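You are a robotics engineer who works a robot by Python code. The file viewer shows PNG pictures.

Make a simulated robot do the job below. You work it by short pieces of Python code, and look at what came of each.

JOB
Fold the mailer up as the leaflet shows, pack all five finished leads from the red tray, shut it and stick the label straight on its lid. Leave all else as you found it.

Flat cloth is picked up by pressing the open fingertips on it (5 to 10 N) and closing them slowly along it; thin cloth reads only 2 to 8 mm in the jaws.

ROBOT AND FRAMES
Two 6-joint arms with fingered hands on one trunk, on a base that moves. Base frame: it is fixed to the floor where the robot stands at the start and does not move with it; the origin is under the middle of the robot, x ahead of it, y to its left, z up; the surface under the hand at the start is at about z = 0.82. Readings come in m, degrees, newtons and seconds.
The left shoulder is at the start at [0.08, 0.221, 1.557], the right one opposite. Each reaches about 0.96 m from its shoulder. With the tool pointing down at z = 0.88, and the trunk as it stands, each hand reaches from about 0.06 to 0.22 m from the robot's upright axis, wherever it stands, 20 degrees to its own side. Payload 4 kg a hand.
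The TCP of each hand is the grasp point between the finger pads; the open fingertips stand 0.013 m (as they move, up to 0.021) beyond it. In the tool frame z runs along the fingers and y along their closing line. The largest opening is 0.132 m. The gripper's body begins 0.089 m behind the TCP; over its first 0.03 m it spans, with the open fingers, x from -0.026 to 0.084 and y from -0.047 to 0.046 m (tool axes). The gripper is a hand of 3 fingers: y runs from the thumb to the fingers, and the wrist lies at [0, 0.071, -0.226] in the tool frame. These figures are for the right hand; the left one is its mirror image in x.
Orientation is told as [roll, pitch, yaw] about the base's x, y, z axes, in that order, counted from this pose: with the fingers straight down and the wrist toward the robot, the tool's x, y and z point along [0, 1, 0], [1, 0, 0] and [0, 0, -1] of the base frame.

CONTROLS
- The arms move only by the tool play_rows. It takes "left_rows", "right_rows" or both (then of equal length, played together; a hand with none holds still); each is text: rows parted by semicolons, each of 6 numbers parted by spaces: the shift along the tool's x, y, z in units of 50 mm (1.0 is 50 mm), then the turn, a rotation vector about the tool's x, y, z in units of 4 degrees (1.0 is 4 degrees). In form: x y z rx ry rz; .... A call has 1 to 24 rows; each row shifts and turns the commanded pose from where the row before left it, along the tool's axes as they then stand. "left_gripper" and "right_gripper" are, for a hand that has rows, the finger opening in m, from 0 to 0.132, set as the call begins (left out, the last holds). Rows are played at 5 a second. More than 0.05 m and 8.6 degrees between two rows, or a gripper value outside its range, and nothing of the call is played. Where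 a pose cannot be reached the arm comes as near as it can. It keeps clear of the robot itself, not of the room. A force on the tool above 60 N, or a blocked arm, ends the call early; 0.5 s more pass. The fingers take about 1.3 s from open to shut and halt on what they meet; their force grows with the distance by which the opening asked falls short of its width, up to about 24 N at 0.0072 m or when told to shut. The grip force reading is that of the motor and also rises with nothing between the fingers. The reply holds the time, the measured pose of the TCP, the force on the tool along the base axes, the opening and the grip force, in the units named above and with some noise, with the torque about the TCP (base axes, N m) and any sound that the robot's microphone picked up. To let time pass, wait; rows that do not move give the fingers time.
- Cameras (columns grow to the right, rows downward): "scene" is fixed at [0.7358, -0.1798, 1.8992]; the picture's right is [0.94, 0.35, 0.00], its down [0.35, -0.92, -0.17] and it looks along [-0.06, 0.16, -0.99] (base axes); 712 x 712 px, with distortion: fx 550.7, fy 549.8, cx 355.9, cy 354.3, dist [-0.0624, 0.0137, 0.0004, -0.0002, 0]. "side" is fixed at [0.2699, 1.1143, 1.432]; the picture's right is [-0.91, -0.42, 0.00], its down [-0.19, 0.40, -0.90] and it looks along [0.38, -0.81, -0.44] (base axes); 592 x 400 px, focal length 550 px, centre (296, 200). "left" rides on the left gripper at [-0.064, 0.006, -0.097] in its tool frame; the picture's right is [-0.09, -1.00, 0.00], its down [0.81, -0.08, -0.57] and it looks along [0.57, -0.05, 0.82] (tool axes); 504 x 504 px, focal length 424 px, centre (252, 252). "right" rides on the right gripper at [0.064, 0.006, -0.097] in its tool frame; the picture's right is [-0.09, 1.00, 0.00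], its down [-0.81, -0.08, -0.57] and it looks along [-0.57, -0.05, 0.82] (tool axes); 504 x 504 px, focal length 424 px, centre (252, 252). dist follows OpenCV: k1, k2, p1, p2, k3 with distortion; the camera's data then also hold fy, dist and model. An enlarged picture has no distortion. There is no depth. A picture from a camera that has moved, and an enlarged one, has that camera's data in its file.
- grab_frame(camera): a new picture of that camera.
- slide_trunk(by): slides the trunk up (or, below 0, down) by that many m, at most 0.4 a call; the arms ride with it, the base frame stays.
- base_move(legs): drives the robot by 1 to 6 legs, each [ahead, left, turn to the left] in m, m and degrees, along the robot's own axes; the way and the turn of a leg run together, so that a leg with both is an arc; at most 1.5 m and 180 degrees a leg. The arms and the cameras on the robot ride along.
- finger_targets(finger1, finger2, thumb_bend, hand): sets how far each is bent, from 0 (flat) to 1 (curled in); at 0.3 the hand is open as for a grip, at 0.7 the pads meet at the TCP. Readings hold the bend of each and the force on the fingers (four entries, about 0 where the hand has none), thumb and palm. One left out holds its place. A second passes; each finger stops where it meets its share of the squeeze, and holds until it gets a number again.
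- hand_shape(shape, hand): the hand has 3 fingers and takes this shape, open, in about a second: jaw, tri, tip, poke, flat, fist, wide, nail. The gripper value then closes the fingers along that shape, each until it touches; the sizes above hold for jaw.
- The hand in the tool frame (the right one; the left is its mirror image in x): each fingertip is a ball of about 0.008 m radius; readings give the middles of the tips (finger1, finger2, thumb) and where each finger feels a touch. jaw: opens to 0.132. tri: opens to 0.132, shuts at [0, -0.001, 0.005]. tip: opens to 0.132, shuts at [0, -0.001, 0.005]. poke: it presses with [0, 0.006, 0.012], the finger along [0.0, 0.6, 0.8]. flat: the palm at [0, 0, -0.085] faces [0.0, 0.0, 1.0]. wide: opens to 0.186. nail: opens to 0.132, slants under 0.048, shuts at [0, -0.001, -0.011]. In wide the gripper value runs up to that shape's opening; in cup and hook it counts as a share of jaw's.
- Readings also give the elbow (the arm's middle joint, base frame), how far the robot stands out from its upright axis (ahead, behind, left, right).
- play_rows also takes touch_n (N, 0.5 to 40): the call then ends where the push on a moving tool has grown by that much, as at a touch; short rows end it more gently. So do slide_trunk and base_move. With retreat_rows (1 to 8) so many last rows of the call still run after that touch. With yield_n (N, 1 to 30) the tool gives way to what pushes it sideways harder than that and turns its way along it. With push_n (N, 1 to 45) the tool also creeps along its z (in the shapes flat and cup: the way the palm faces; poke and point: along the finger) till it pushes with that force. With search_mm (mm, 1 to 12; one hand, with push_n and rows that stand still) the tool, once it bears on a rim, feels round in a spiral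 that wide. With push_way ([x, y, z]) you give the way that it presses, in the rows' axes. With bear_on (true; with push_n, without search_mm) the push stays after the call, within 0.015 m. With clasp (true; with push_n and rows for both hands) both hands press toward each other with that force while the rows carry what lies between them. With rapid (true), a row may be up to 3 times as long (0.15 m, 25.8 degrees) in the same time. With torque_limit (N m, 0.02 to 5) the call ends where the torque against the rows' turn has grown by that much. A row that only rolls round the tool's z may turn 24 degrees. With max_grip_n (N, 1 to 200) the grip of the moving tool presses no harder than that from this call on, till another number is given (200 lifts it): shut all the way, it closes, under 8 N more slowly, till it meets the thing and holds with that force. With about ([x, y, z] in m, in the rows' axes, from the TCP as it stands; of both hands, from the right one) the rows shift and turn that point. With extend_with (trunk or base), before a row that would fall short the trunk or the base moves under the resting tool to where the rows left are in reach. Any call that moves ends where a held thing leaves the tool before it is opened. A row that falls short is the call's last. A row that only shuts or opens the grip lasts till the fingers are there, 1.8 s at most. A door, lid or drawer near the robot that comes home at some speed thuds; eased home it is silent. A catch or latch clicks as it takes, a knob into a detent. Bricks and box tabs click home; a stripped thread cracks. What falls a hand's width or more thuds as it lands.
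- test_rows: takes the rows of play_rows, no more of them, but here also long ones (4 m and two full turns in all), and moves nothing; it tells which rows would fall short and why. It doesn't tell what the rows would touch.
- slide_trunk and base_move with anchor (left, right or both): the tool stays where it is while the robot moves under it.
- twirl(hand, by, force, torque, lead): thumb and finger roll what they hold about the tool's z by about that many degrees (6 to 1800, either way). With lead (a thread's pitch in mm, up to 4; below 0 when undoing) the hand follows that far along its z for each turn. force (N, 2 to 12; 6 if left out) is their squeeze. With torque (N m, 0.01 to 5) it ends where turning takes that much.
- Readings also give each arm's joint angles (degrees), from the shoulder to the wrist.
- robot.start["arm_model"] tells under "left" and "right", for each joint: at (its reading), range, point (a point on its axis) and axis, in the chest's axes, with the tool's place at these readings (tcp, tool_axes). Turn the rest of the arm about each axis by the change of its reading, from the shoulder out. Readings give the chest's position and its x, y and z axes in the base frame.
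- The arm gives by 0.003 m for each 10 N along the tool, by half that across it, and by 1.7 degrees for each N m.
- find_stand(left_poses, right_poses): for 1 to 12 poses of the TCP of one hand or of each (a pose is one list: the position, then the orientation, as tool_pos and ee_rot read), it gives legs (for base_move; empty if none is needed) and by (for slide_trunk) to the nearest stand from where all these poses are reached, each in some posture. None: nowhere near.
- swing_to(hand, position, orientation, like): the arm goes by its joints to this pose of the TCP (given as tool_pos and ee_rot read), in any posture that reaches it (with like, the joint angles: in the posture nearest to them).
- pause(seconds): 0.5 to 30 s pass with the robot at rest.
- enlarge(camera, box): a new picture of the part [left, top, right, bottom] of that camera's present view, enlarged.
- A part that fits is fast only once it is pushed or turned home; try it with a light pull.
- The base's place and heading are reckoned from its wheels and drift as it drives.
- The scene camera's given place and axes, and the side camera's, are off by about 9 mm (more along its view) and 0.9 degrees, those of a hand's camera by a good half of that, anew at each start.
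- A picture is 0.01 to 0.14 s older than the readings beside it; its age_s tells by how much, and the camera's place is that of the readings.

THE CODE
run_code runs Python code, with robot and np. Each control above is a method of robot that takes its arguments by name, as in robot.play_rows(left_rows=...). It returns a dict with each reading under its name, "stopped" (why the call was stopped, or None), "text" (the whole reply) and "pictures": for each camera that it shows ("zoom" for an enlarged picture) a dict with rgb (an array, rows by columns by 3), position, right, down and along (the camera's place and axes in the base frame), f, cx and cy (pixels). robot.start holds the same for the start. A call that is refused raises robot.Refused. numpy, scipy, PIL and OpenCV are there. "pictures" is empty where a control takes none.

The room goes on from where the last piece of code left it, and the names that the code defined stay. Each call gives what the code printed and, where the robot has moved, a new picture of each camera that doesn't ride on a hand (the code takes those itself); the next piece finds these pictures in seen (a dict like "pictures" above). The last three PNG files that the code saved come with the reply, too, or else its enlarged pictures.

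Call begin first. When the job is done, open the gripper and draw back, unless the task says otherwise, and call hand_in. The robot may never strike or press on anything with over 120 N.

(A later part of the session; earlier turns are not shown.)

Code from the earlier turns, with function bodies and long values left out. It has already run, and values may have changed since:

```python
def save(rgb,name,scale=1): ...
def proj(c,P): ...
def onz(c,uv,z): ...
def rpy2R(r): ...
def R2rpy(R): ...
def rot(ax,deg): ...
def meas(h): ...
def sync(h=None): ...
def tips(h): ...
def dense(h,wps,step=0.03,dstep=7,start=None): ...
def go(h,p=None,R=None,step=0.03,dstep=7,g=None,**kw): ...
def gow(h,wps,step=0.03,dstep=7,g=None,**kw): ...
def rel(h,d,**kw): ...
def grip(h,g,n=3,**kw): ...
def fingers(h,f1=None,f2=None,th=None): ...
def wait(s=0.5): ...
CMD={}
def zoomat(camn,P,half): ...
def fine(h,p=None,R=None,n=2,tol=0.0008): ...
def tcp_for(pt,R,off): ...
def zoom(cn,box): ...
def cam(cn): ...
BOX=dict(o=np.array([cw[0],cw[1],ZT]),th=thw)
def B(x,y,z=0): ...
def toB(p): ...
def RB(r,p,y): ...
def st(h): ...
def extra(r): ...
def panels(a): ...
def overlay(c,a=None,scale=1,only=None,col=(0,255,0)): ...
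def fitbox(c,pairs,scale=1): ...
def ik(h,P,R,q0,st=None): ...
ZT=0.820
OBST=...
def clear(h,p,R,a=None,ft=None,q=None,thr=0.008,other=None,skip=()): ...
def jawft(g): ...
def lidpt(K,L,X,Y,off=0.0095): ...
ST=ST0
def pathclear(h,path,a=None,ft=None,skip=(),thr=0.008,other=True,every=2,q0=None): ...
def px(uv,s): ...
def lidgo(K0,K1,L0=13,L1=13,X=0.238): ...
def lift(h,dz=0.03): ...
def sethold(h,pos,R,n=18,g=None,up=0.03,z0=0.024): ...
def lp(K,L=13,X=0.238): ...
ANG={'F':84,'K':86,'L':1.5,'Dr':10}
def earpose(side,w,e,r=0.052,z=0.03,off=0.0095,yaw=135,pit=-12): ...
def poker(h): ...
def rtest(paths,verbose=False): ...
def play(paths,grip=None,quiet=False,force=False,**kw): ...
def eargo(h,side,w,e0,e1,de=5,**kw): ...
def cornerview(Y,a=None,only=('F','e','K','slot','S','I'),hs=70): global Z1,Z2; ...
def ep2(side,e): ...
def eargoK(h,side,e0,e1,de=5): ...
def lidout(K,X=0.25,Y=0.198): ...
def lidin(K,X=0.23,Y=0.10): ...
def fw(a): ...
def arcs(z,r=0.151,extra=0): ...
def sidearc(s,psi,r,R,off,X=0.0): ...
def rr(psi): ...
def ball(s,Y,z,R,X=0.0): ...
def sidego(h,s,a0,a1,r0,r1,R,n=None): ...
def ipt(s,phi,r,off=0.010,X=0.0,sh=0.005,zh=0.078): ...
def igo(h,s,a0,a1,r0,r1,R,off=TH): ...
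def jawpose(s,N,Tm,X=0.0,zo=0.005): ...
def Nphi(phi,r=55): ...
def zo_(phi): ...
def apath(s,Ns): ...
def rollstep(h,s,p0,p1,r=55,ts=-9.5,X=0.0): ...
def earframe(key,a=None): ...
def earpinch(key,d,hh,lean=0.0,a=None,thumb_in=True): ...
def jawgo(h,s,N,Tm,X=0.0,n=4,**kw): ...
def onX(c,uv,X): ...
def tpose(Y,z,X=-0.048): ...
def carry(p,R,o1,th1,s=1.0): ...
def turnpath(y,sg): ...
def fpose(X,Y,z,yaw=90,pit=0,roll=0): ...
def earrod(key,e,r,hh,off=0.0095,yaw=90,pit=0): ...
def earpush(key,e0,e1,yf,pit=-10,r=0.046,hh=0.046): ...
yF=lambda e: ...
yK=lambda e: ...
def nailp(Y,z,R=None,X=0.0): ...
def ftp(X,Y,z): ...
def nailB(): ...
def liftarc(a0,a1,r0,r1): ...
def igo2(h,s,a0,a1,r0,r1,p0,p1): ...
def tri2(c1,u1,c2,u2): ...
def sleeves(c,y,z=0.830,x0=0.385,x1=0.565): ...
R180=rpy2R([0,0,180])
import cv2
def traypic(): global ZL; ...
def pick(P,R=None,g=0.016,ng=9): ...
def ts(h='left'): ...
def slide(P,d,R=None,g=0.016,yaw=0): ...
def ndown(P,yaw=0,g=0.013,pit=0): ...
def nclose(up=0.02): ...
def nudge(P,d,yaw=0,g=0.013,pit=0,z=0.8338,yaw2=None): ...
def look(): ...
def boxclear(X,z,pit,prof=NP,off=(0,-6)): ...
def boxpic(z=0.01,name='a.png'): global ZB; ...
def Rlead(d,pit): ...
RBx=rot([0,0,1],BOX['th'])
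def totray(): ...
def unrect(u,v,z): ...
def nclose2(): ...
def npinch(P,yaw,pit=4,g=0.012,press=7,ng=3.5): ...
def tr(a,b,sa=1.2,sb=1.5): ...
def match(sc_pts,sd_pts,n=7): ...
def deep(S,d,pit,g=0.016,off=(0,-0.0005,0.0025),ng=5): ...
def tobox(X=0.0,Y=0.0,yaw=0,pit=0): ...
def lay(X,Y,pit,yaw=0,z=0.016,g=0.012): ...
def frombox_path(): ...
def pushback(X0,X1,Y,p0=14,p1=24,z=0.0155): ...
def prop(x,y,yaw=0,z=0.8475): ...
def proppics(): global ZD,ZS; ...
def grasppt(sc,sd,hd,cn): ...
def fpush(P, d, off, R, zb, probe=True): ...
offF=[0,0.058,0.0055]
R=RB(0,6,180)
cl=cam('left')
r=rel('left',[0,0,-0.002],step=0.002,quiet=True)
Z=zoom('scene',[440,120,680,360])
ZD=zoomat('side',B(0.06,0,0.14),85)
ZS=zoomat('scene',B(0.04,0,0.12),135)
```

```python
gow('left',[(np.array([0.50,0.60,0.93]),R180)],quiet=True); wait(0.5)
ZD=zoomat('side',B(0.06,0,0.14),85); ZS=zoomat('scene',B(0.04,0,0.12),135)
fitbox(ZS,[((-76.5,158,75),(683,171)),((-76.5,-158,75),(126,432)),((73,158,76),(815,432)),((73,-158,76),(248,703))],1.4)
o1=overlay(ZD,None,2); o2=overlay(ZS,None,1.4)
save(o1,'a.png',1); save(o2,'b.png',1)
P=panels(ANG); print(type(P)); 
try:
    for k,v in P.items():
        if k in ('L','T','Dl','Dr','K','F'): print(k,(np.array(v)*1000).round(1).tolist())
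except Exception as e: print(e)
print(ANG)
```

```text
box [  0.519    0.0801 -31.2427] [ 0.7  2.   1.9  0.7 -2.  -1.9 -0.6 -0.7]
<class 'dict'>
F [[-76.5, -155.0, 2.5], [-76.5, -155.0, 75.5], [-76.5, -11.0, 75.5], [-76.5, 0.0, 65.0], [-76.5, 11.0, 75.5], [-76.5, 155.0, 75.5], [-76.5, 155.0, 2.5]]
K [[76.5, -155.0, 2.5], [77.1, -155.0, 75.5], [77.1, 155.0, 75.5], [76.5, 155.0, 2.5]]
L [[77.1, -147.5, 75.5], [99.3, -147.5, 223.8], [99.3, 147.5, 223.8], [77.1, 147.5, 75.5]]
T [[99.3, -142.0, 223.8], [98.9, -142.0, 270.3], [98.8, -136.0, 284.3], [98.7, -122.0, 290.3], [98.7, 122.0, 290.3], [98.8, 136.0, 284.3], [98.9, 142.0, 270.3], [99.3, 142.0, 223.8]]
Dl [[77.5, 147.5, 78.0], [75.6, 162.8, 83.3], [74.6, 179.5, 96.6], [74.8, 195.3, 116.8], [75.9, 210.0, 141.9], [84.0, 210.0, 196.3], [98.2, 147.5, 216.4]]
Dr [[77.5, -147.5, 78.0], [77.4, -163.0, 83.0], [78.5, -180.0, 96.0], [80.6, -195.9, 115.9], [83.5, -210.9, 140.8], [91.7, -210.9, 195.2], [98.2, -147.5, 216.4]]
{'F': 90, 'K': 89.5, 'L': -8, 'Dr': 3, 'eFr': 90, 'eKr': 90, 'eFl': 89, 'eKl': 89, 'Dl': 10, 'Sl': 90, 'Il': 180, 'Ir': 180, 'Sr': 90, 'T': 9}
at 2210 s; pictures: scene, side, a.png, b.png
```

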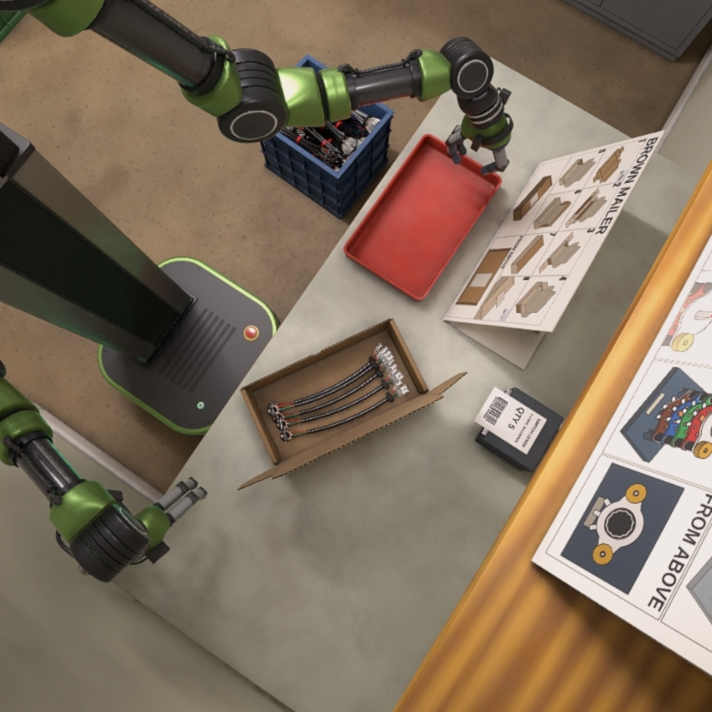

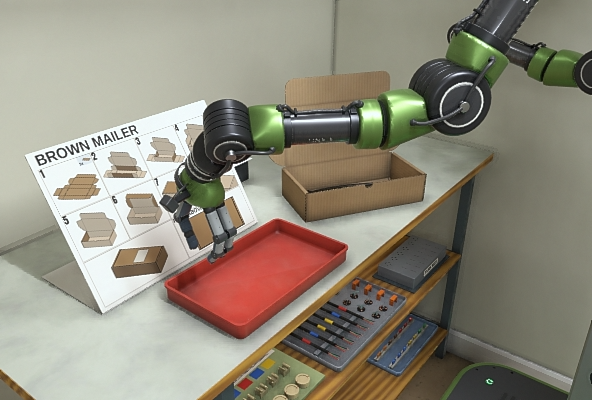

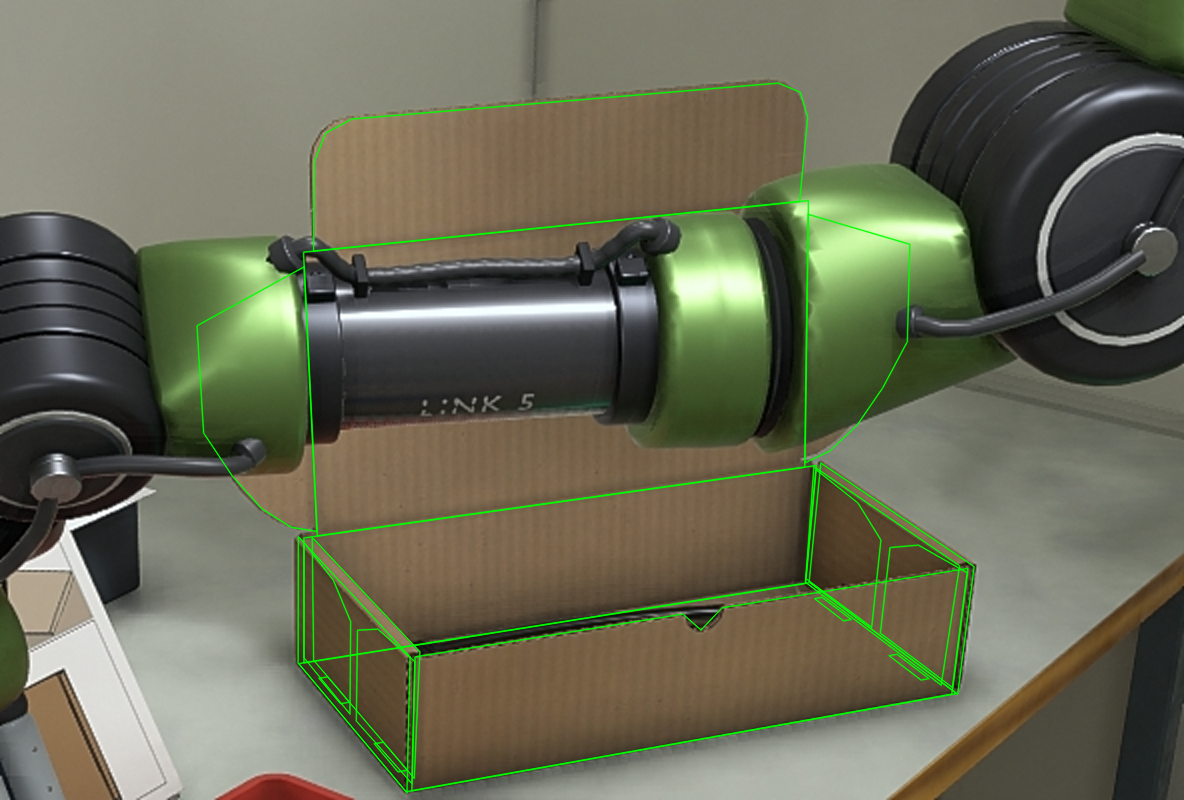

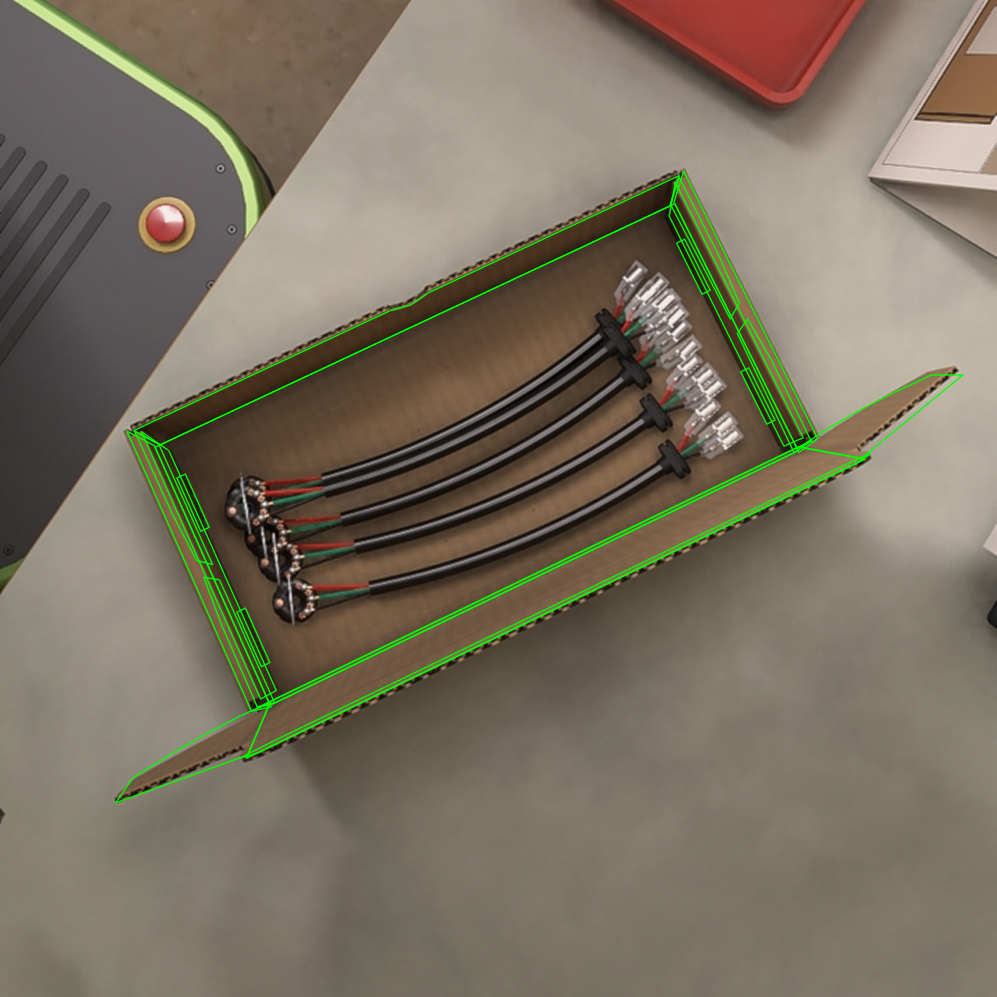

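```python
def Rab(a,yv):
    z=np.array(a,float); z/=np.linalg.norm(z); y=np.array(yv,float); y-=z*(y@z); y/=np.linalg.norm(y); return np.stack([np.cross(y,z),y,z],1)
def Rside(sg,beta,gam,fy):
    # sg=+1 left end; points inward, down by beta, toward +X by gam; fy=+1: fingers on +X side
    b,g=np.radians([beta,gam]); a=[np.sin(g)*np.cos(b),-sg*np.cos(g)*np.cos(b),-np.sin(b)]
    return rot([0,0,1],BOX['th'])@Rab(a,[fy*np.cos(g),fy*sg*np.sin(g),0])
rng=np.random.default_rng(0)
def iks(h,p,R,n=10):
    out=[]; sg=1 if h=='left' else -1
    seeds=[np.array([sg*a,b,0,c,d,e,f]) for a,b,c in [(10,0,90),(35,10,80)] for d in (-70,0,70) for e in (-50,50) for f in (-120,0,120)]
    for q0 in seeds:
        q,e=ik(h,p,R,q0.astype(float))
        if e<1 and not any(np.abs(q-o).max()<3 for o in out): out.append(q)
    return [np.round(o).astype(int).tolist() for o in out]
print(robot.start['arm_model']['left'].keys() if hasattr(robot.start['arm_model']['left'],'keys') else '')
BOXS=dict(o=np.array(BOX['o']),th=BOX['th'])
BOX['o']=np.array([0.52,0.02,ZT]); BOX['th']=0
for h,sg in (('left',1),('right',-1)):
    for fy in (-1,1):
        for beta,gam in [(35,0),(35,15),(50,10)]:
            R=Rside(sg,beta,gam,fy)
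            print(h,fy,beta,gam,[iks(h,B(X,sg*Y,0.165),R) for X,Y in [(0.085,0.22),(0.06,0.115)]])
BOX.update(BOXS); print(ST['left_joint angles'],ST['right_joint angles'])
```

```text
dict_keys(['at', 'range', 'point', 'axis', 'slides', 'tcp', 'tool_axes'])
left -1 35 0 [[[24, 20, 0, 63, -115, 68, -21], [24, 20, 0, 63, 65, -68, 159]], [[13, 10, 0, 77, -119, 59, -11], [13, 10, 0, 77, 61, -59, 169]]]
left -1 35 15 [[[24, 11, 0, 76, -120, 56, -9], [24, 11, 0, 76, 60, -56, 171]], [[11, 2, 0, 87, -126, 46, 2]]]
left -1 50 10 [[[19, 12, 0, 82, -137, 59, -5]], [[6, 4, 0, 91, 35, -52, -172], [6, 4, 0, 91, -145, 52, 8]]]
left 1 35 0 [[], []]
left 1 35 15 [[[22, 49, 0, 12, 37, -114, -30], [22, 49, 0, 12, -143, 114, 150]], []]
left 1 50 10 [[], []]
right -1 35 0 [[[20, 18, 0, 66, -116, 64, -18], [20, 17, 0, 66, 64, -64, 162]], [[8, 9, 0, 78, -120, 55, -8], [8, 9, 0, 78, 60, -55, 172]]]
right -1 35 15 [[[19, 9, 0, 78, -121, 52, -6]], [[5, 1, 0, 87, -130, 41, 7]]]
right -1 50 10 [[[14, 10, 0, 84, -139, 56, -1]], [[1, 4, 0, 92, 30, -49, -166], [1, 4, 0, 92, -150, 49, 14]]]
right 1 35 0 [[], []]
right 1 35 15 [[], []]
right 1 50 10 [[], []]
[47.4, 21.8, 0.0, 67.8, 31.4, -63.8, 125.1] [7.2, -6.9, 0.0, 109.0, -12.1, -102.5, -90.0]
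at 2210 s; pictures: none, as the robot has not moved
```

```python
def Rth(sg,beta,gam):
    # thumb is the lower/outer jaw; tool z points inward (from end sg), down by beta, toward +X by gam
    b,g=np.radians([beta,gam]); ah=np.array([np.sin(g),-sg*np.cos(g),0]); a=ah*np.cos(b)+np.array([0,0,-np.sin(b)]); yv=ah*np.sin(b)+np.array([0,0,np.cos(b)])
    return rot([0,0,1],BOX['th'])@Rab(a,yv)
OFFT=[0,-0.0645,0.0045]
def ikn(h,p,R,q0=(10,10,0,80,40,-80,-90)):
    q,e=ik(h,p,R,np.array(q0,float)); return np.round(q).astype(int).tolist(),round(float(e),1)
for ox,oy in [(0.50,0.02),(0.47,0.02)]:
  BOX['o']=np.array([ox,oy,ZT]); BOX['th']=0
  for h,sg in (('left',1),('right',-1)):
    for beta,gam in [(30,10),(30,25),(40,25),(30,40)]:
        R=Rth(sg,beta,gam)
        print(ox,h,beta,gam,[ikn(h,tcp_for(B(X,sg*Y,0.17),R,OFFT),R) for X,Y in [(0.085,0.225),(0.04,0.115)]])
BOX.update(BOXS)
```

```text
0.5 left 30 10 [([18, 20, 0, 81, 20, -103, -93], 0.0), ([6, 10, 0, 95, 20, -103, -81], 0.0)]
0.5 left 30 25 [([18, 15, 0, 89, 20, -100, -79], 0.0), ([5, 5, 0, 102, 19, -99, -66], 0.0)]
0.5 left 40 25 [([13, 16, 0, 90, 10, -104, -75], 0.0), ([-1, 8, 0, 101, 9, -104, -62], 0.0)]
0.5 left 30 40 [([16, 10, 0, 95, 18, -97, -63], 0.0), ([2, 0, 0, 107, 16, -94, -49], 0.0)]
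0.5 right 30 10 [([13, 19, 0, 83, 21, -102, -89], 0.0), ([1, 9, 0, 95, 20, -101, -76], 0.0)]
0.5 right 30 25 [([13, 13, 0, 91, 20, -99, -74], 0.0), ([-1, 5, 0, 102, 18, -97, -60], 0.0)]
0.5 right 40 25 [([8, 15, 0, 91, 10, -103, -70], 0.0), ([-6, 8, 0, 100, 9, -103, -57], 0.0)]
0.5 right 30 40 [([11, 8, 0, 97, 18, -95, -58], 0.0), ([-4, 0, 0, 107, 14, -93, -44], 0.0)]
0.47 left 30 10 [([19, 16, 0, 87, 20, -105, -94], 0.0), ([6, 5, 0, 101, 20, -104, -81], 0.0)]
0.47 left 30 25 [([19, 10, 0, 94, 20, -102, -79], 0.0), ([5, 0, 0, 107, 19, -99, -66], 0.0)]
0.47 left 40 25 [([13, 12, 0, 96, 10, -105, -76], 0.0), ([-1, 3, 0, 106, 9, -105, -61], 0.0)]
0.47 left 30 40 [([18, 5, 0, 101, 19, -98, -64], 0.0), ([2, -4, 0, 112, 16, -95, -49], 0.0)]
0.47 right 30 10 [([14, 14, 0, 90, 21, -104, -89], 0.0), ([1, 5, 0, 101, 20, -102, -76], 0.0)]
0.47 right 30 25 [([14, 9, 0, 96, 20, -101, -74], 0.0), ([-1, 0, 0, 107, 18, -97, -60], 0.0)]
0.47 right 40 25 [([8, 11, 0, 97, 10, -105, -71], 0.0), ([-6, 4, 0, 106, 9, -104, -56], 0.0)]
0.47 right 30 40 [([12, 4, 0, 102, 18, -96, -59], 0.0), ([-4, -4, 0, 111, 14, -93, -43], 0.0)]
at 2210 s; pictures: none, as the robot has not moved
```

```python
def endpose(X,z,pit=-22): 
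    R=RB(0,pit,90); return R
R=Rab(RBx@np.array([0,0,0])+rot([0,0,1],BOX['th'])@np.array([np.sin(np.radians(22)),0,-np.cos(np.radians(22))]),rot([0,0,1],BOX['th'])@np.array([0,1,0]))
print(R2rpy(R),R2rpy(meas('right')[1]))
off=[0,-0.0005,0.0045]
pg=tcp_for(B(-0.040,-0.1537,0.062),R,off); pa=pg+[0,0,0.045]
wps=[(np.array([0.41,-0.12,0.98]),R),(pa,R)]
pathclear('right',dense('right',wps+[(pg,R)]),ft=jawft(0.03))
B0=dict(o=np.array(BOX['o']),th=BOX['th'])
path=[carry(pg,R,np.array([0.50,0.02,ZT]),0.0,s) for s in np.linspace(0,1,9)]
print([ikn('right',p,Rr,ST['right_joint angles']) for p,Rr in path[::2]])
```

```text
[-22.       0.      58.7573] [  0.2 -28.1  80.1]
path right err 40 qmin [ -45.  -10.    0.   80.  -39. -115.  -81.] qmax [   1.    4.    0.  113.  -17. -104.  -12.] {'f1mid/F': 7}
[([-45, 4, 0, 80, -29, -115, -12], 16.2), ([-42, 2, 0, 84, -35, -114, -23], 0.0), ([-38, -2, 0, 88, -40, -107, -33], 0.0), ([-33, -4, 0, 90, -43, -99, -43], 0.0), ([-28, -6, 0, 92, -44, -90, -52], 0.0)]
at 2210 s; pictures: none, as the robot has not moved
```

```python
R=RB(0,-25,90)
pg=tcp_for(B(-0.042,-0.1537,0.058),R,off); pa=pg-R[:,2]*0.01+[0,0,0.04]
wps=[(np.array([0.40,-0.13,0.97]),R),(pa,R)]
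pathclear('right',dense('right',wps+[(pg,R)]),ft=jawft(0.04))
path=[carry(pg,R,np.array([0.50,0.02,ZT]),0.0,s) for s in np.linspace(0,1,9)]
print([ikn('right',p,Rr,ST['right_joint angles']) for p,Rr in path[::2]])
gow('right',wps,g=0.04,quiet=True); fine('right'); st('right')
cr=cam('right'); save(cr['rgb'],'a.png',1.3)
```

```text
path right err 0 qmin [ -28.  -10.    0.   94.  -13. -113.  -81.] qmax [   3.   -5.    0.  113.   -8. -102.  -32.] {}
[([-28, -5, 0, 94, -8, -102, -32], 0.0), ([-22, -5, 0, 94, -10, -100, -45], 0.0), ([-17, -4, 0, 93, -13, -98, -58], 0.0), ([-12, -2, 0, 91, -14, -95, -71], 0.0), ([-8, 1, 0, 88, -15, -91, -82], 0.0)]
r tips [[-54.4, -129.5, 118.5], [-30.8, -129.3, 118.2], [-43.3, -181.2, 94.9]] F [-0.1  0.4  0.4] ff [0.0, 0.0, 0.0, 0.0, 0.0, 0.0] touch None
at 2214 s; pictures: scene, side, a.png
```

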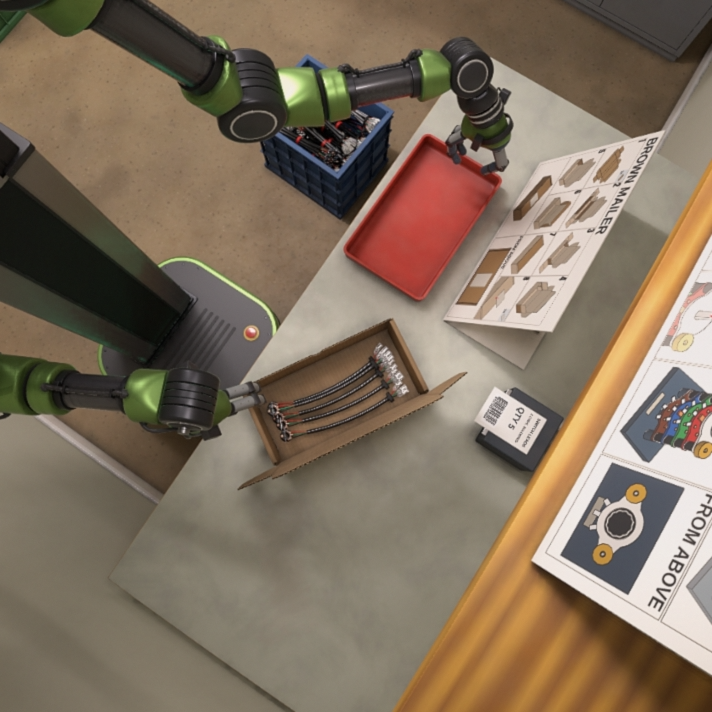

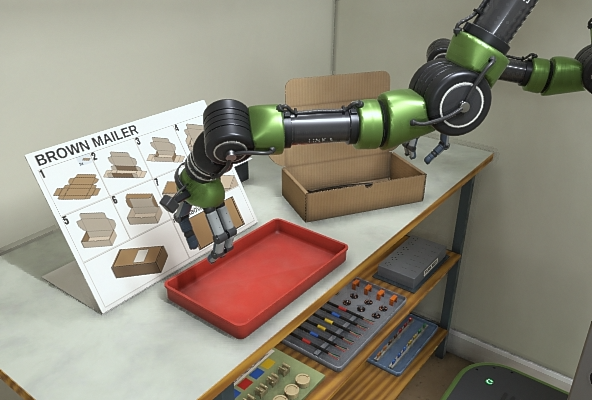

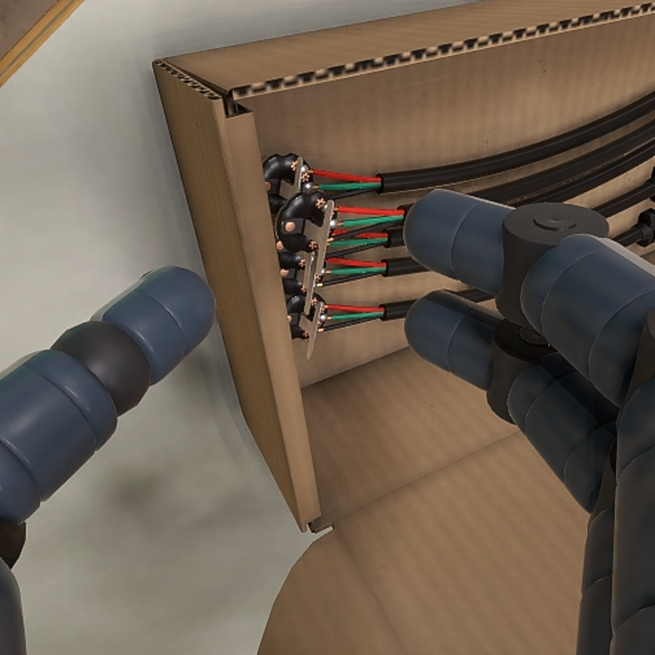

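```python
r=go('right',pg,R,step=0.005,touch_n=4,quiet=True); print(extra(r)); wait(0.5); st('right')
r=grip('right',0.0,7,max_grip_n=20); sync('right'); st('right')
p0,R0=CMD['right']; B0=dict(o=np.array(BOX['o']),th=BOX['th'])
path=[carry(p0,R0,np.array([0.50,0.02,ZT]),0.0,s) for s in np.linspace(0,1,24)[1:]]
r=play({'right':path},quiet=True); wait(0.5); print(extra(r))
BOX['o']=np.array([0.50,0.02,ZT]); BOX['th']=0.0; st('right')
grip('right',0.04,5); sync('right')
gow('right',[(CMD['right'][0]+[0,-0.004,0.05],CMD['right'][1]),(np.array([0.42,-0.24,0.97]),rpy2R([0,-28,85]))],quiet=True); wait(0.5)
ZS=zoomat('scene',B(0.04,0,0.12),135); save(overlay(ZS,None,1.4),'b.png',1); boxpic(0.007,'a.png')
```

```text
r tips [[-54.5, -125.4, 69.2], [-30.9, -125.0, 68.9], [-43.2, -177.0, 45.6]] F [0. 0. 0.] ff [0.0, 0.0, 0.0, 0.0, 0.0, 0.0] touch None
r tips [[-53.9, -147.5, 58.0], [-30.6, -146.5, 59.3], [-43.6, -168.2, 51.5]] F [ 0.1 -0.9  0.9] ff [9.2, 7.7, 0.1, 0.0, 17.2, 0.0] touch [[-54.1, -153.0, 58.8], [-30.5, -152.7, 59.7], [-42.9, -161.7, 51.1]]

r tips [[-55.7, -158.7, 56.8], [-41.6, -140.3, 65.8], [-31.7, -157.0, 50.5]] F [-1.5 -0.2  0.3] ff [11.4, 7.3, 0.0, 0.0, 18.8, 0.0] touch [[-51.0, -161.7, 55.7], [-37.2, -144.6, 64.5], [-36.3, -153.7, 52.7]]
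at 2230 s; pictures: scene, side, b.png, a.png
```

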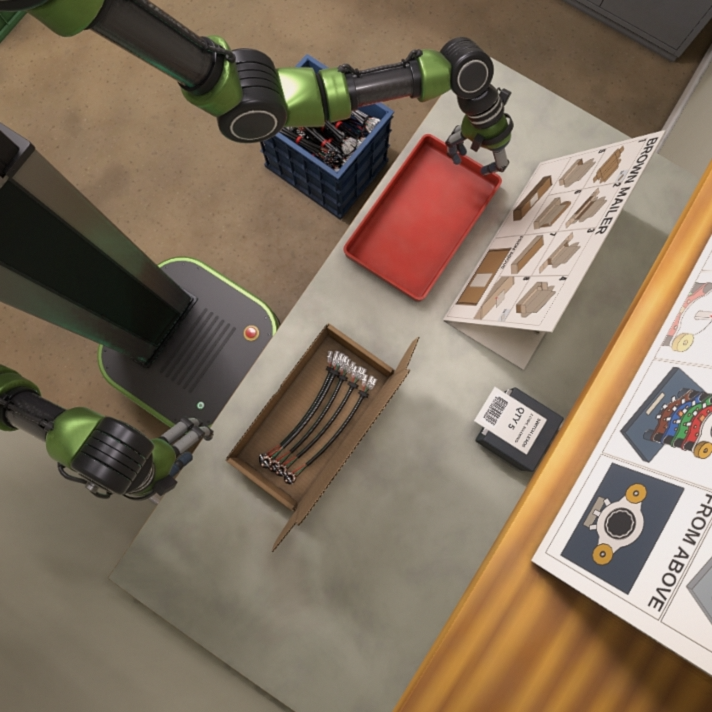

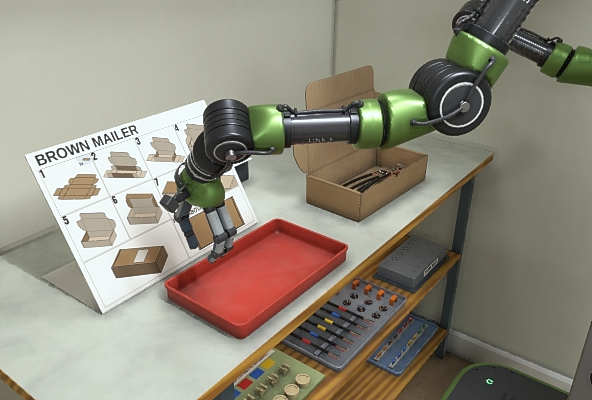

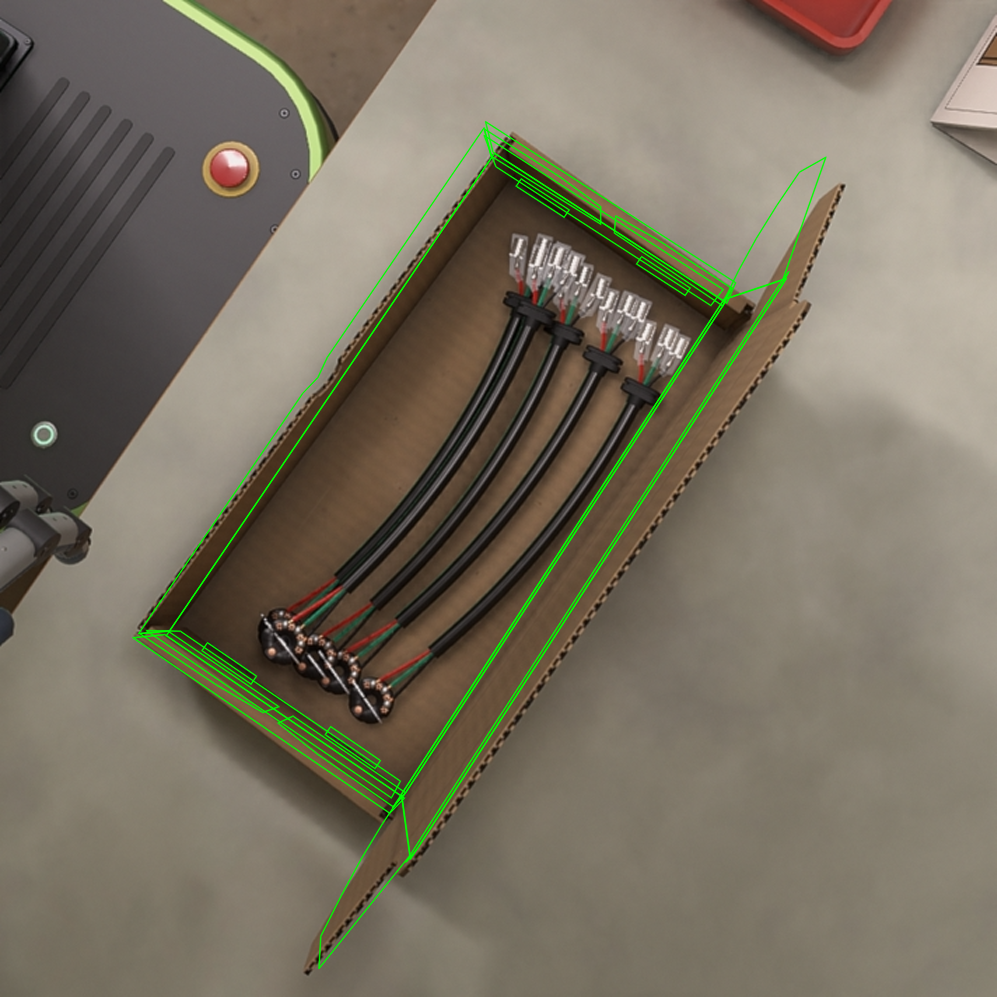

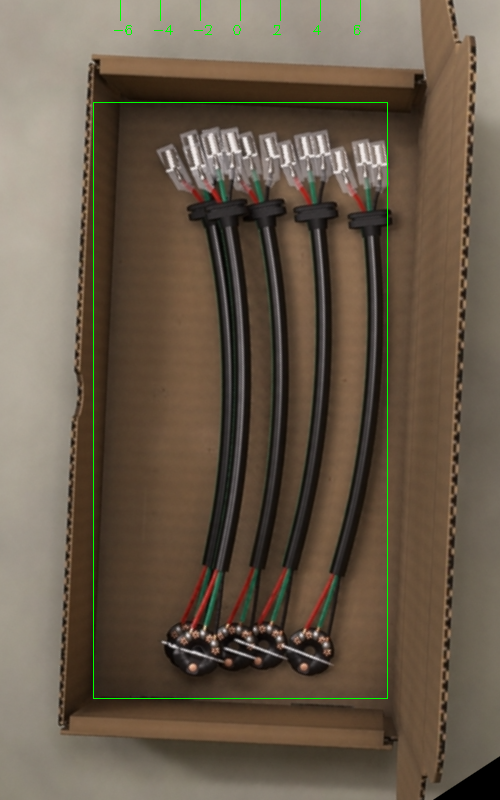

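```python
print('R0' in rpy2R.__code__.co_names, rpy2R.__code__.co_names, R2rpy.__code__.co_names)
R0=np.array([[0,1,0],[1,0,0],[0,0,-1.0]])
import types
mine={'P','Z','S','d','M','off','R','tr','match','look','lay','deep','prop','slide','nudge','ts','rng','o1','o2','H0','A0','A1','C0','b0','p0','R1','R2','R3','R4','Rg','Rm','pg','pa','s','p','tt','im','cl','cr','path','wps','t','y','z','b','r','e0','e1','e2','e3','NP','ZS','ZD','ZB','uv','pts','X','Y','h','sg','fy','beta','gam','f','g','i','a','k','v','ox','oy','pit'}
import dis
for n,fn in list(globals().items()):
    if isinstance(fn,types.FunctionType) and fn.__globals__ is globals():
        def gl(co):
            s_={i_.argval for i_ in dis.get_instructions(co) if i_.opname=='LOAD_GLOBAL'}
            for c_ in co.co_consts:
                if isinstance(c_,types.CodeType): s_|=gl(c_)
            return s_
        u=gl(fn.__code__)&mine
        if u: print(n,u)
wait(0.5)
for h_ in ('left','right'):
    sync(h_); p_,R_=meas(h_); print(h_,p_,R2rpy(R_).round(1),ST[h_+'_joint angles'],ik(h_,p_,R_,np.array(ST[h_+'_joint angles']))[0].round(1))
```

```text
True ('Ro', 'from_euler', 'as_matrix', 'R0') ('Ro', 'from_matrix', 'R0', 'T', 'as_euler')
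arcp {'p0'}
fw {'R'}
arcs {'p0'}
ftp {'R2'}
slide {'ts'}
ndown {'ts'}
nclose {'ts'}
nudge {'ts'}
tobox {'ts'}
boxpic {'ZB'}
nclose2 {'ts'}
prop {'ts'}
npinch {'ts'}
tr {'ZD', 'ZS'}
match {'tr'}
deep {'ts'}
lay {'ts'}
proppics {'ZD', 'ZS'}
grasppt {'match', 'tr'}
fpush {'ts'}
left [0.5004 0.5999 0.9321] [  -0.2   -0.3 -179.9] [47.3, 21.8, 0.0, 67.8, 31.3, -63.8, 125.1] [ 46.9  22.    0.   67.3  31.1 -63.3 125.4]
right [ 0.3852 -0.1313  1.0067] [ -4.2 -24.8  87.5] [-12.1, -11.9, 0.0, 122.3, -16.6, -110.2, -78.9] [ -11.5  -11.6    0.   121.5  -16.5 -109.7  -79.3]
at 2230 s; pictures: scene, side
```

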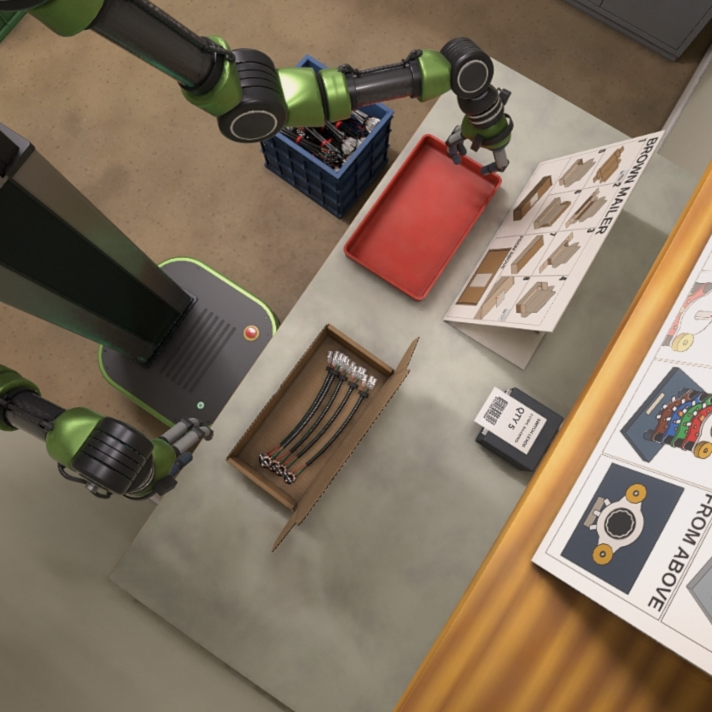

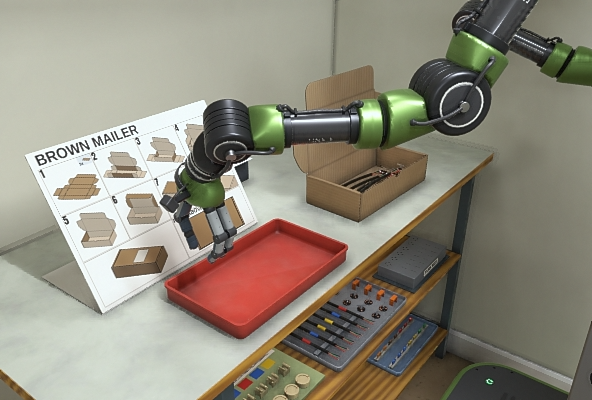

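```python
fitbox(ZS,[((-77.5,158,75),(512,133)),((-77.5,-158,75),(138,630)),((73,158,76),(752,308)),((73,-158,76),(381,817))],1.4)
wps=[(np.array([0.48,0.48,1.0]),rpy2R([0,0,150])),(np.array([0.48,0.43,1.0]),rpy2R([0,-10,100]))]+turnpath(0.42,-1)
pathclear('left',dense('left',wps),ft=jawft(0.04))
wr=[(np.array([0.44,-0.25,1.0]),rpy2R([0,-45,88]))]
pathclear('right',dense('right',wr),ft=jawft(0.04))
save(overlay(ZS,None,1.4),'b.png',1)
```

```text
box [ 0.5091  0.019  -2.9663] [ 3.9  2.2  0.6  2.7 -1.4 -4.4 -3.  -0.6]
path left err 3 qmin [  22.   -4.    0.   74.  -18. -115. -120.] qmax [ 46.  19.   0. 105.  37. -69. 123.] {}
path right err 0 qmin [  -4.  -11.    0.  103.  -12. -108. -108.] qmax [  21.    1.    0.  120.    5. -106.  -86.] {}
at 2230 s; pictures: b.png
```

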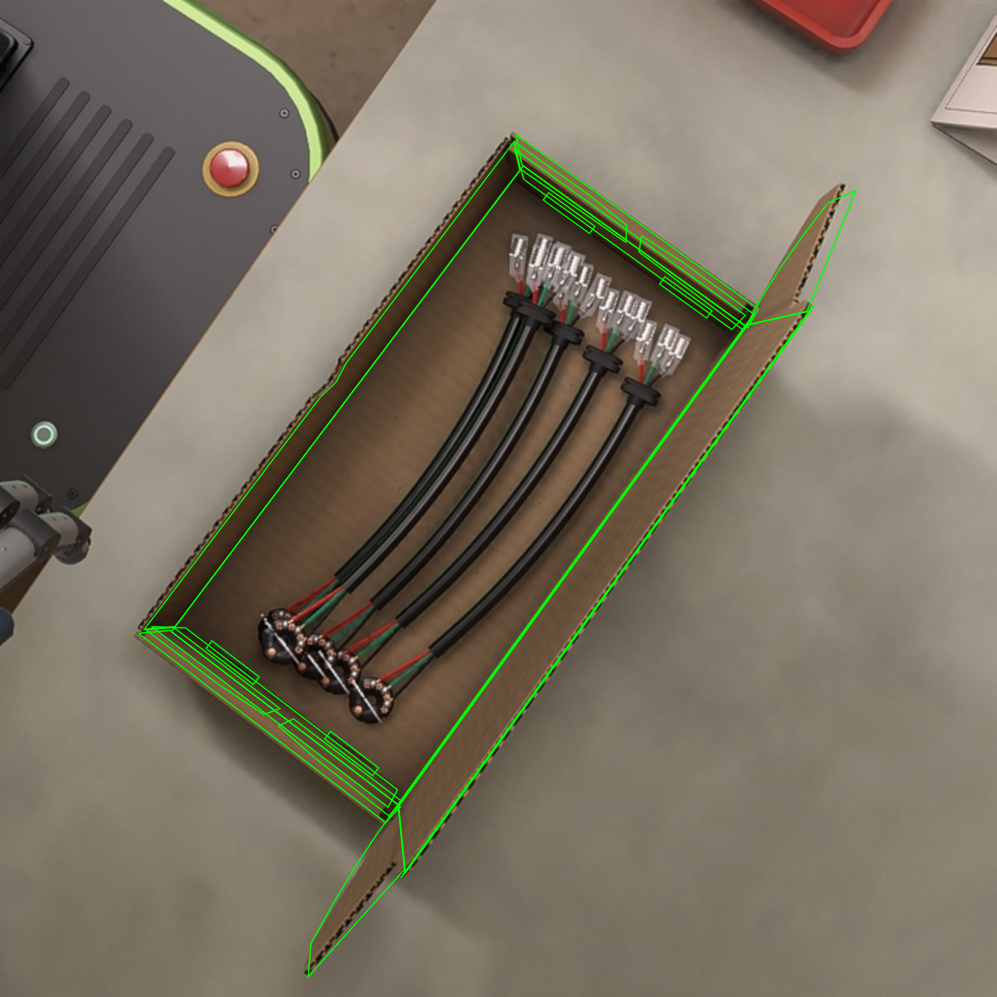

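```python
ANG['Dl']=15
wps=[(np.array([0.48,0.48,0.98]),rpy2R([0,0,150])),(np.array([0.49,0.44,0.97]),rpy2R([0,-15,100])),(np.array([0.51,0.42,0.96]),rpy2R([0,-38,60])),(np.array([0.54,0.42,0.96]),rpy2R([0,-60,0])),(np.array([0.53,0.40,0.97]),rpy2R([0,-55,-55])),(np.array([0.52,0.36,1.0]),rpy2R([0,-55,-88]))]
res=pathclear('left',dense('left',wps),ft=jawft(0.04))
gow('left',wps,quiet=True); print(ST['left_joint angles'])
gow('right',[(np.array([0.42,-0.20,1.02]),rpy2R([0,-40,88])),(np.array([0.50,-0.215,1.03]),rpy2R([0,-55,88]))],quiet=True); wait(0.5); print(ST['right_joint angles'])
def clr(h,p,R,ft=None,a=None,skip=(),thr=0.012):
    q,e=ik(h,p,R,np.array(ST[h+'_joint angles'])); return clear(h,p,R,a,ft,q,thr,None,skip),np.round(q).astype(int).tolist(),round(float(e),1)
FTT=[[-0.012,0.027,0.005],[0.012,0.027,0.005],[0,-0.0645,0.0045]]
for h_,sg_ in (('left',1),('right',-1)):
    R_=Rth(sg_,30,0)
    print(h_,clr(h_,tcp_for(B(0.085,sg_*0.235,0.17),R_,OFFT),R_,FTT))
```

```text
path left err 0 qmin [  19.   -4.    0.   72.    1. -108. -119.] qmax [ 46.  22.   0.  99.  37. -69. 122.] {}
[33.3, 21.7, 0.0, 73.0, 13.1, -102.2, -119.7]
[18.4, 8.5, 0.0, 96.2, 15.2, -108.3, -101.5]
left ({}, [17, 29, 0, 67, 19, -103, -107], 0.0)
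right ({}, [15, 21, 0, 79, 20, -104, -97], 0.0)
at 2242 s; pictures: scene, side
```

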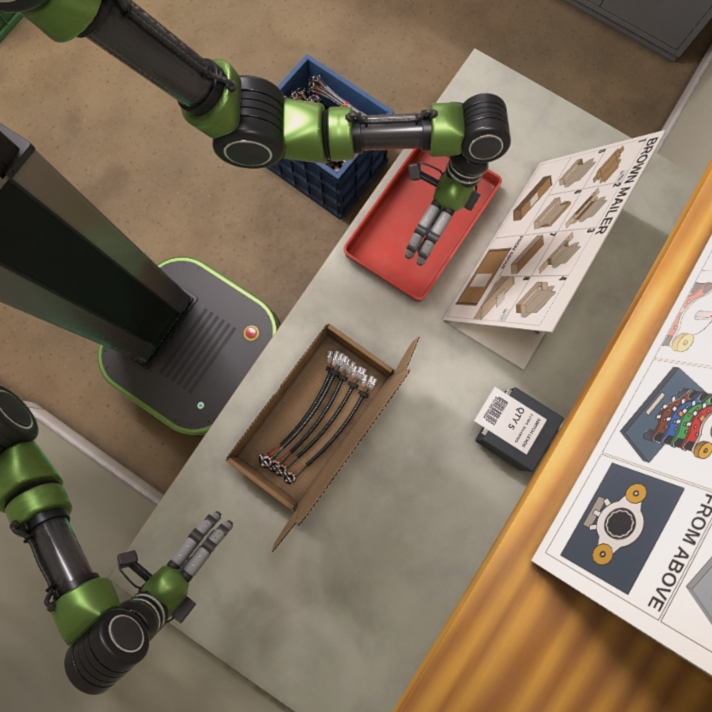

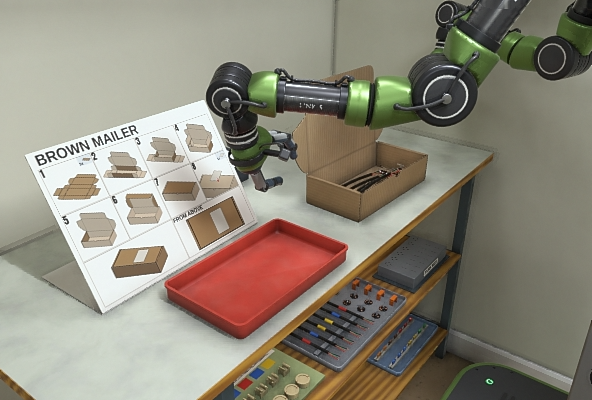

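```python
OT={}
for h_ in ('left','right'):
    grip(h_,0.11,6,max_grip_n=20); fingers(h_,0.6,0.6,0.36); sync(h_); p_,R_=meas(h_); tt=(tips(h_)-p_)@R_; OT[h_]=np.array([0,tt[2,1],0.0045]); print(h_,(tt*1000).round(1).tolist())
def lidf(L):
    a=np.radians(L-0.5); return np.array([0.0771,0,0.0755]),np.array([-np.sin(a),0,np.cos(a)]),np.array([-np.cos(a),0,-np.sin(a)])
def flappt(sg,D,w,s=0.09,L=None):
    H,u,n=lidf(ANG['L'] if L is None else L); a=np.radians(D)
    return H+s*u+w*np.sin(a)*n+np.array([0,sg*(0.1475+w*np.cos(a)),0])
def dustball(sg,D,dn=0,dy=0,L=None):
    H,u,n=lidf(ANG['L'] if L is None else L); Y=np.array([0,sg,0.0])
    phi=np.radians(max(-15,D-90))   # direction from contact to ball centre: Y tilted toward +n by phi
    m=Y*np.cos(phi)+n*np.sin(phi); w=0.0635-0.0085*np.radians(max(0,D-75)); rho=0.0085+0.0015*min(1,D/75)
    return B(*(flappt(sg,D,w,L=L)+rho*m+dn*n+dy*Y))
ZS=zoomat('scene',B(0.04,0,0.12),135); save(overlay(ZS,None,1.4),'b.png',1)
for uv_ in [(843,186),(307,972)]:
    print((toB(onz(ZS,(np.array(uv_)+0.5)/1.4-0.5,ZT+0.1955))*1000).round(1))
print(flappt(1,15,0.0635,0.122)*1000,flappt(-1,3,0.0635,0.122)*1000)
```

```text
left [[-12.2, 26.0, 5.4], [11.9, 25.5, 5.5], [-0.2, -65.0, 4.1]]
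right [[12.1, 25.2, 5.4], [-12.1, 24.4, 5.9], [0.0, -65.0, 4.1]]
[ 87.4 204.4 195.5]
[  98.8 -212.8  195.5]
[ 78.8783 208.8363 198.5892] [  91.8459 -210.913   196.6512]
at 2249 s; pictures: scene, side, b.png
```

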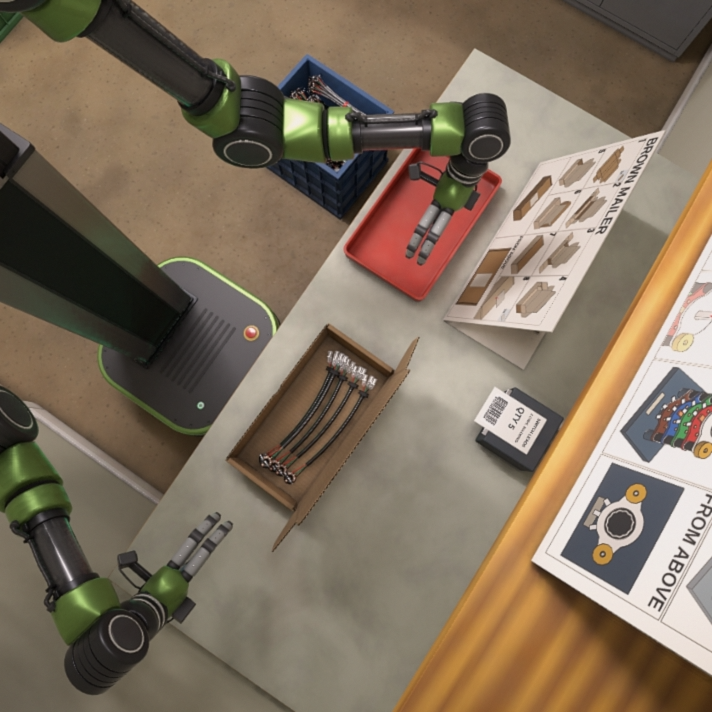

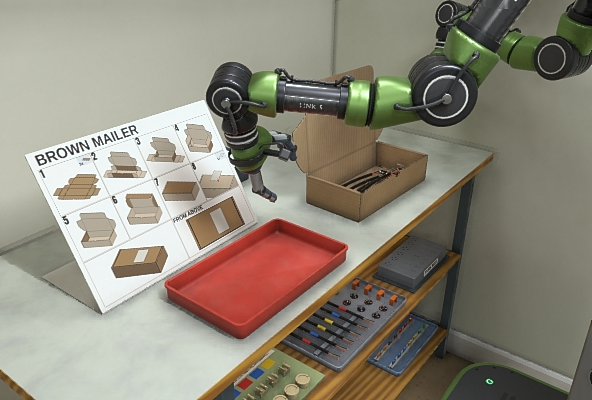

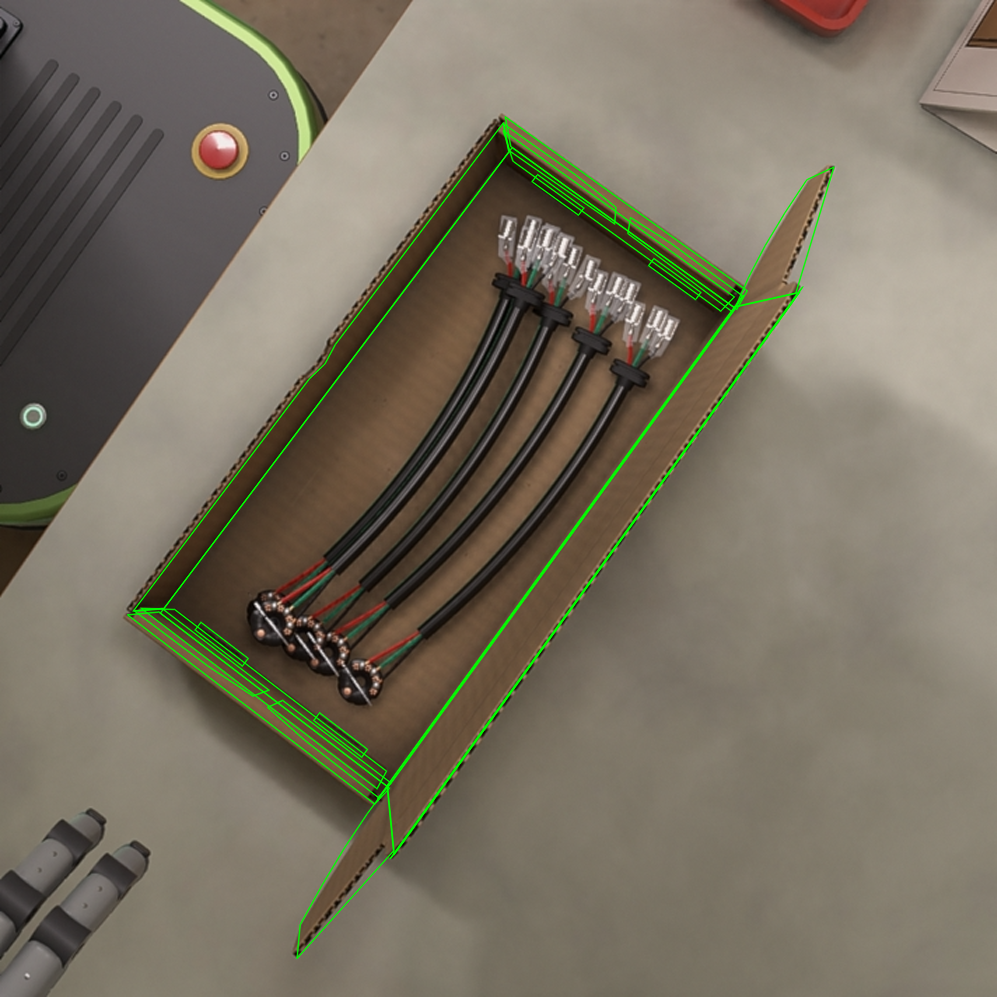

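```python
RD={'left':Rth(1,30,0),'right':Rth(-1,30,0)}; SG={'left':1,'right':-1}; DD={'left':15.5,'right':3.5}
def dpose(h,D,dn=0,dy=0): return (tcp_for(dustball(SG[h],D,dn,dy),RD[h],OT[h]),RD[h])
for h_ in ('left','right'):
    wps=[dpose(h_,DD[h_],0,0.03),dpose(h_,DD[h_],0,0.006)]
    pathclear(h_,dense(h_,wps),ft=FTT)
    gow(h_,wps,step=0.02,quiet=True); fine(h_); st(h_)
def dustpics():
    global ZL_,ZR_
    ZL_=zoomat('scene',B(0.06,0.18,0.17),45); ZR_=zoomat('scene',B(0.06,-0.18,0.17),45)
    ims=[]
    for Zc,h in ((ZL_,'left'),(ZR_,'right')):
        im=overlay(Zc,None,0.9,only=['L','Dl','Dr','T']).copy()
        t=proj(Zc,tips(h)[2])[0]*0.9; cv2.circle(im,tuple(np.int32(t)),4,(255,0,255),-1); ims.append(im)
    save(np.hstack(ims),'a.png',1)
    save(np.hstack([cam('left')['rgb'],cam('right')['rgb']]),'b.png',1.2)
dustpics()
```

```text
path left err 0 qmin [  16.   23.    0.   70.   14. -103. -118.] qmax [  31.   27.    0.   72.   19. -102. -106.] {'thTIP/Dl': 5}
l tips [[64.7, 175.6, 245.3], [89.1, 175.9, 244.4], [77.2, 221.9, 167.1]] F [ 0.  -1.1 -0.4] ff [0.0, 0.0, 0.1, 0.0, 0.1, 0.0] touch None
path right err 0 qmin [  13.   13.    0.   77.   17. -107. -100.] qmax [  17.   22.    0.   90.   20. -103.  -96.] {'thTIP/Dr': 5}
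r tips [[76.7, -178.6, 242.0], [100.6, -178.6, 242.3], [89.0, -224.9, 164.6]] F [ 0.2 -0.  -0.6] ff [0.0, 0.0, 0.1, 0.1, 0.0, 0.1] touch None
at 2258 s; pictures: scene, side, a.png, b.png
```

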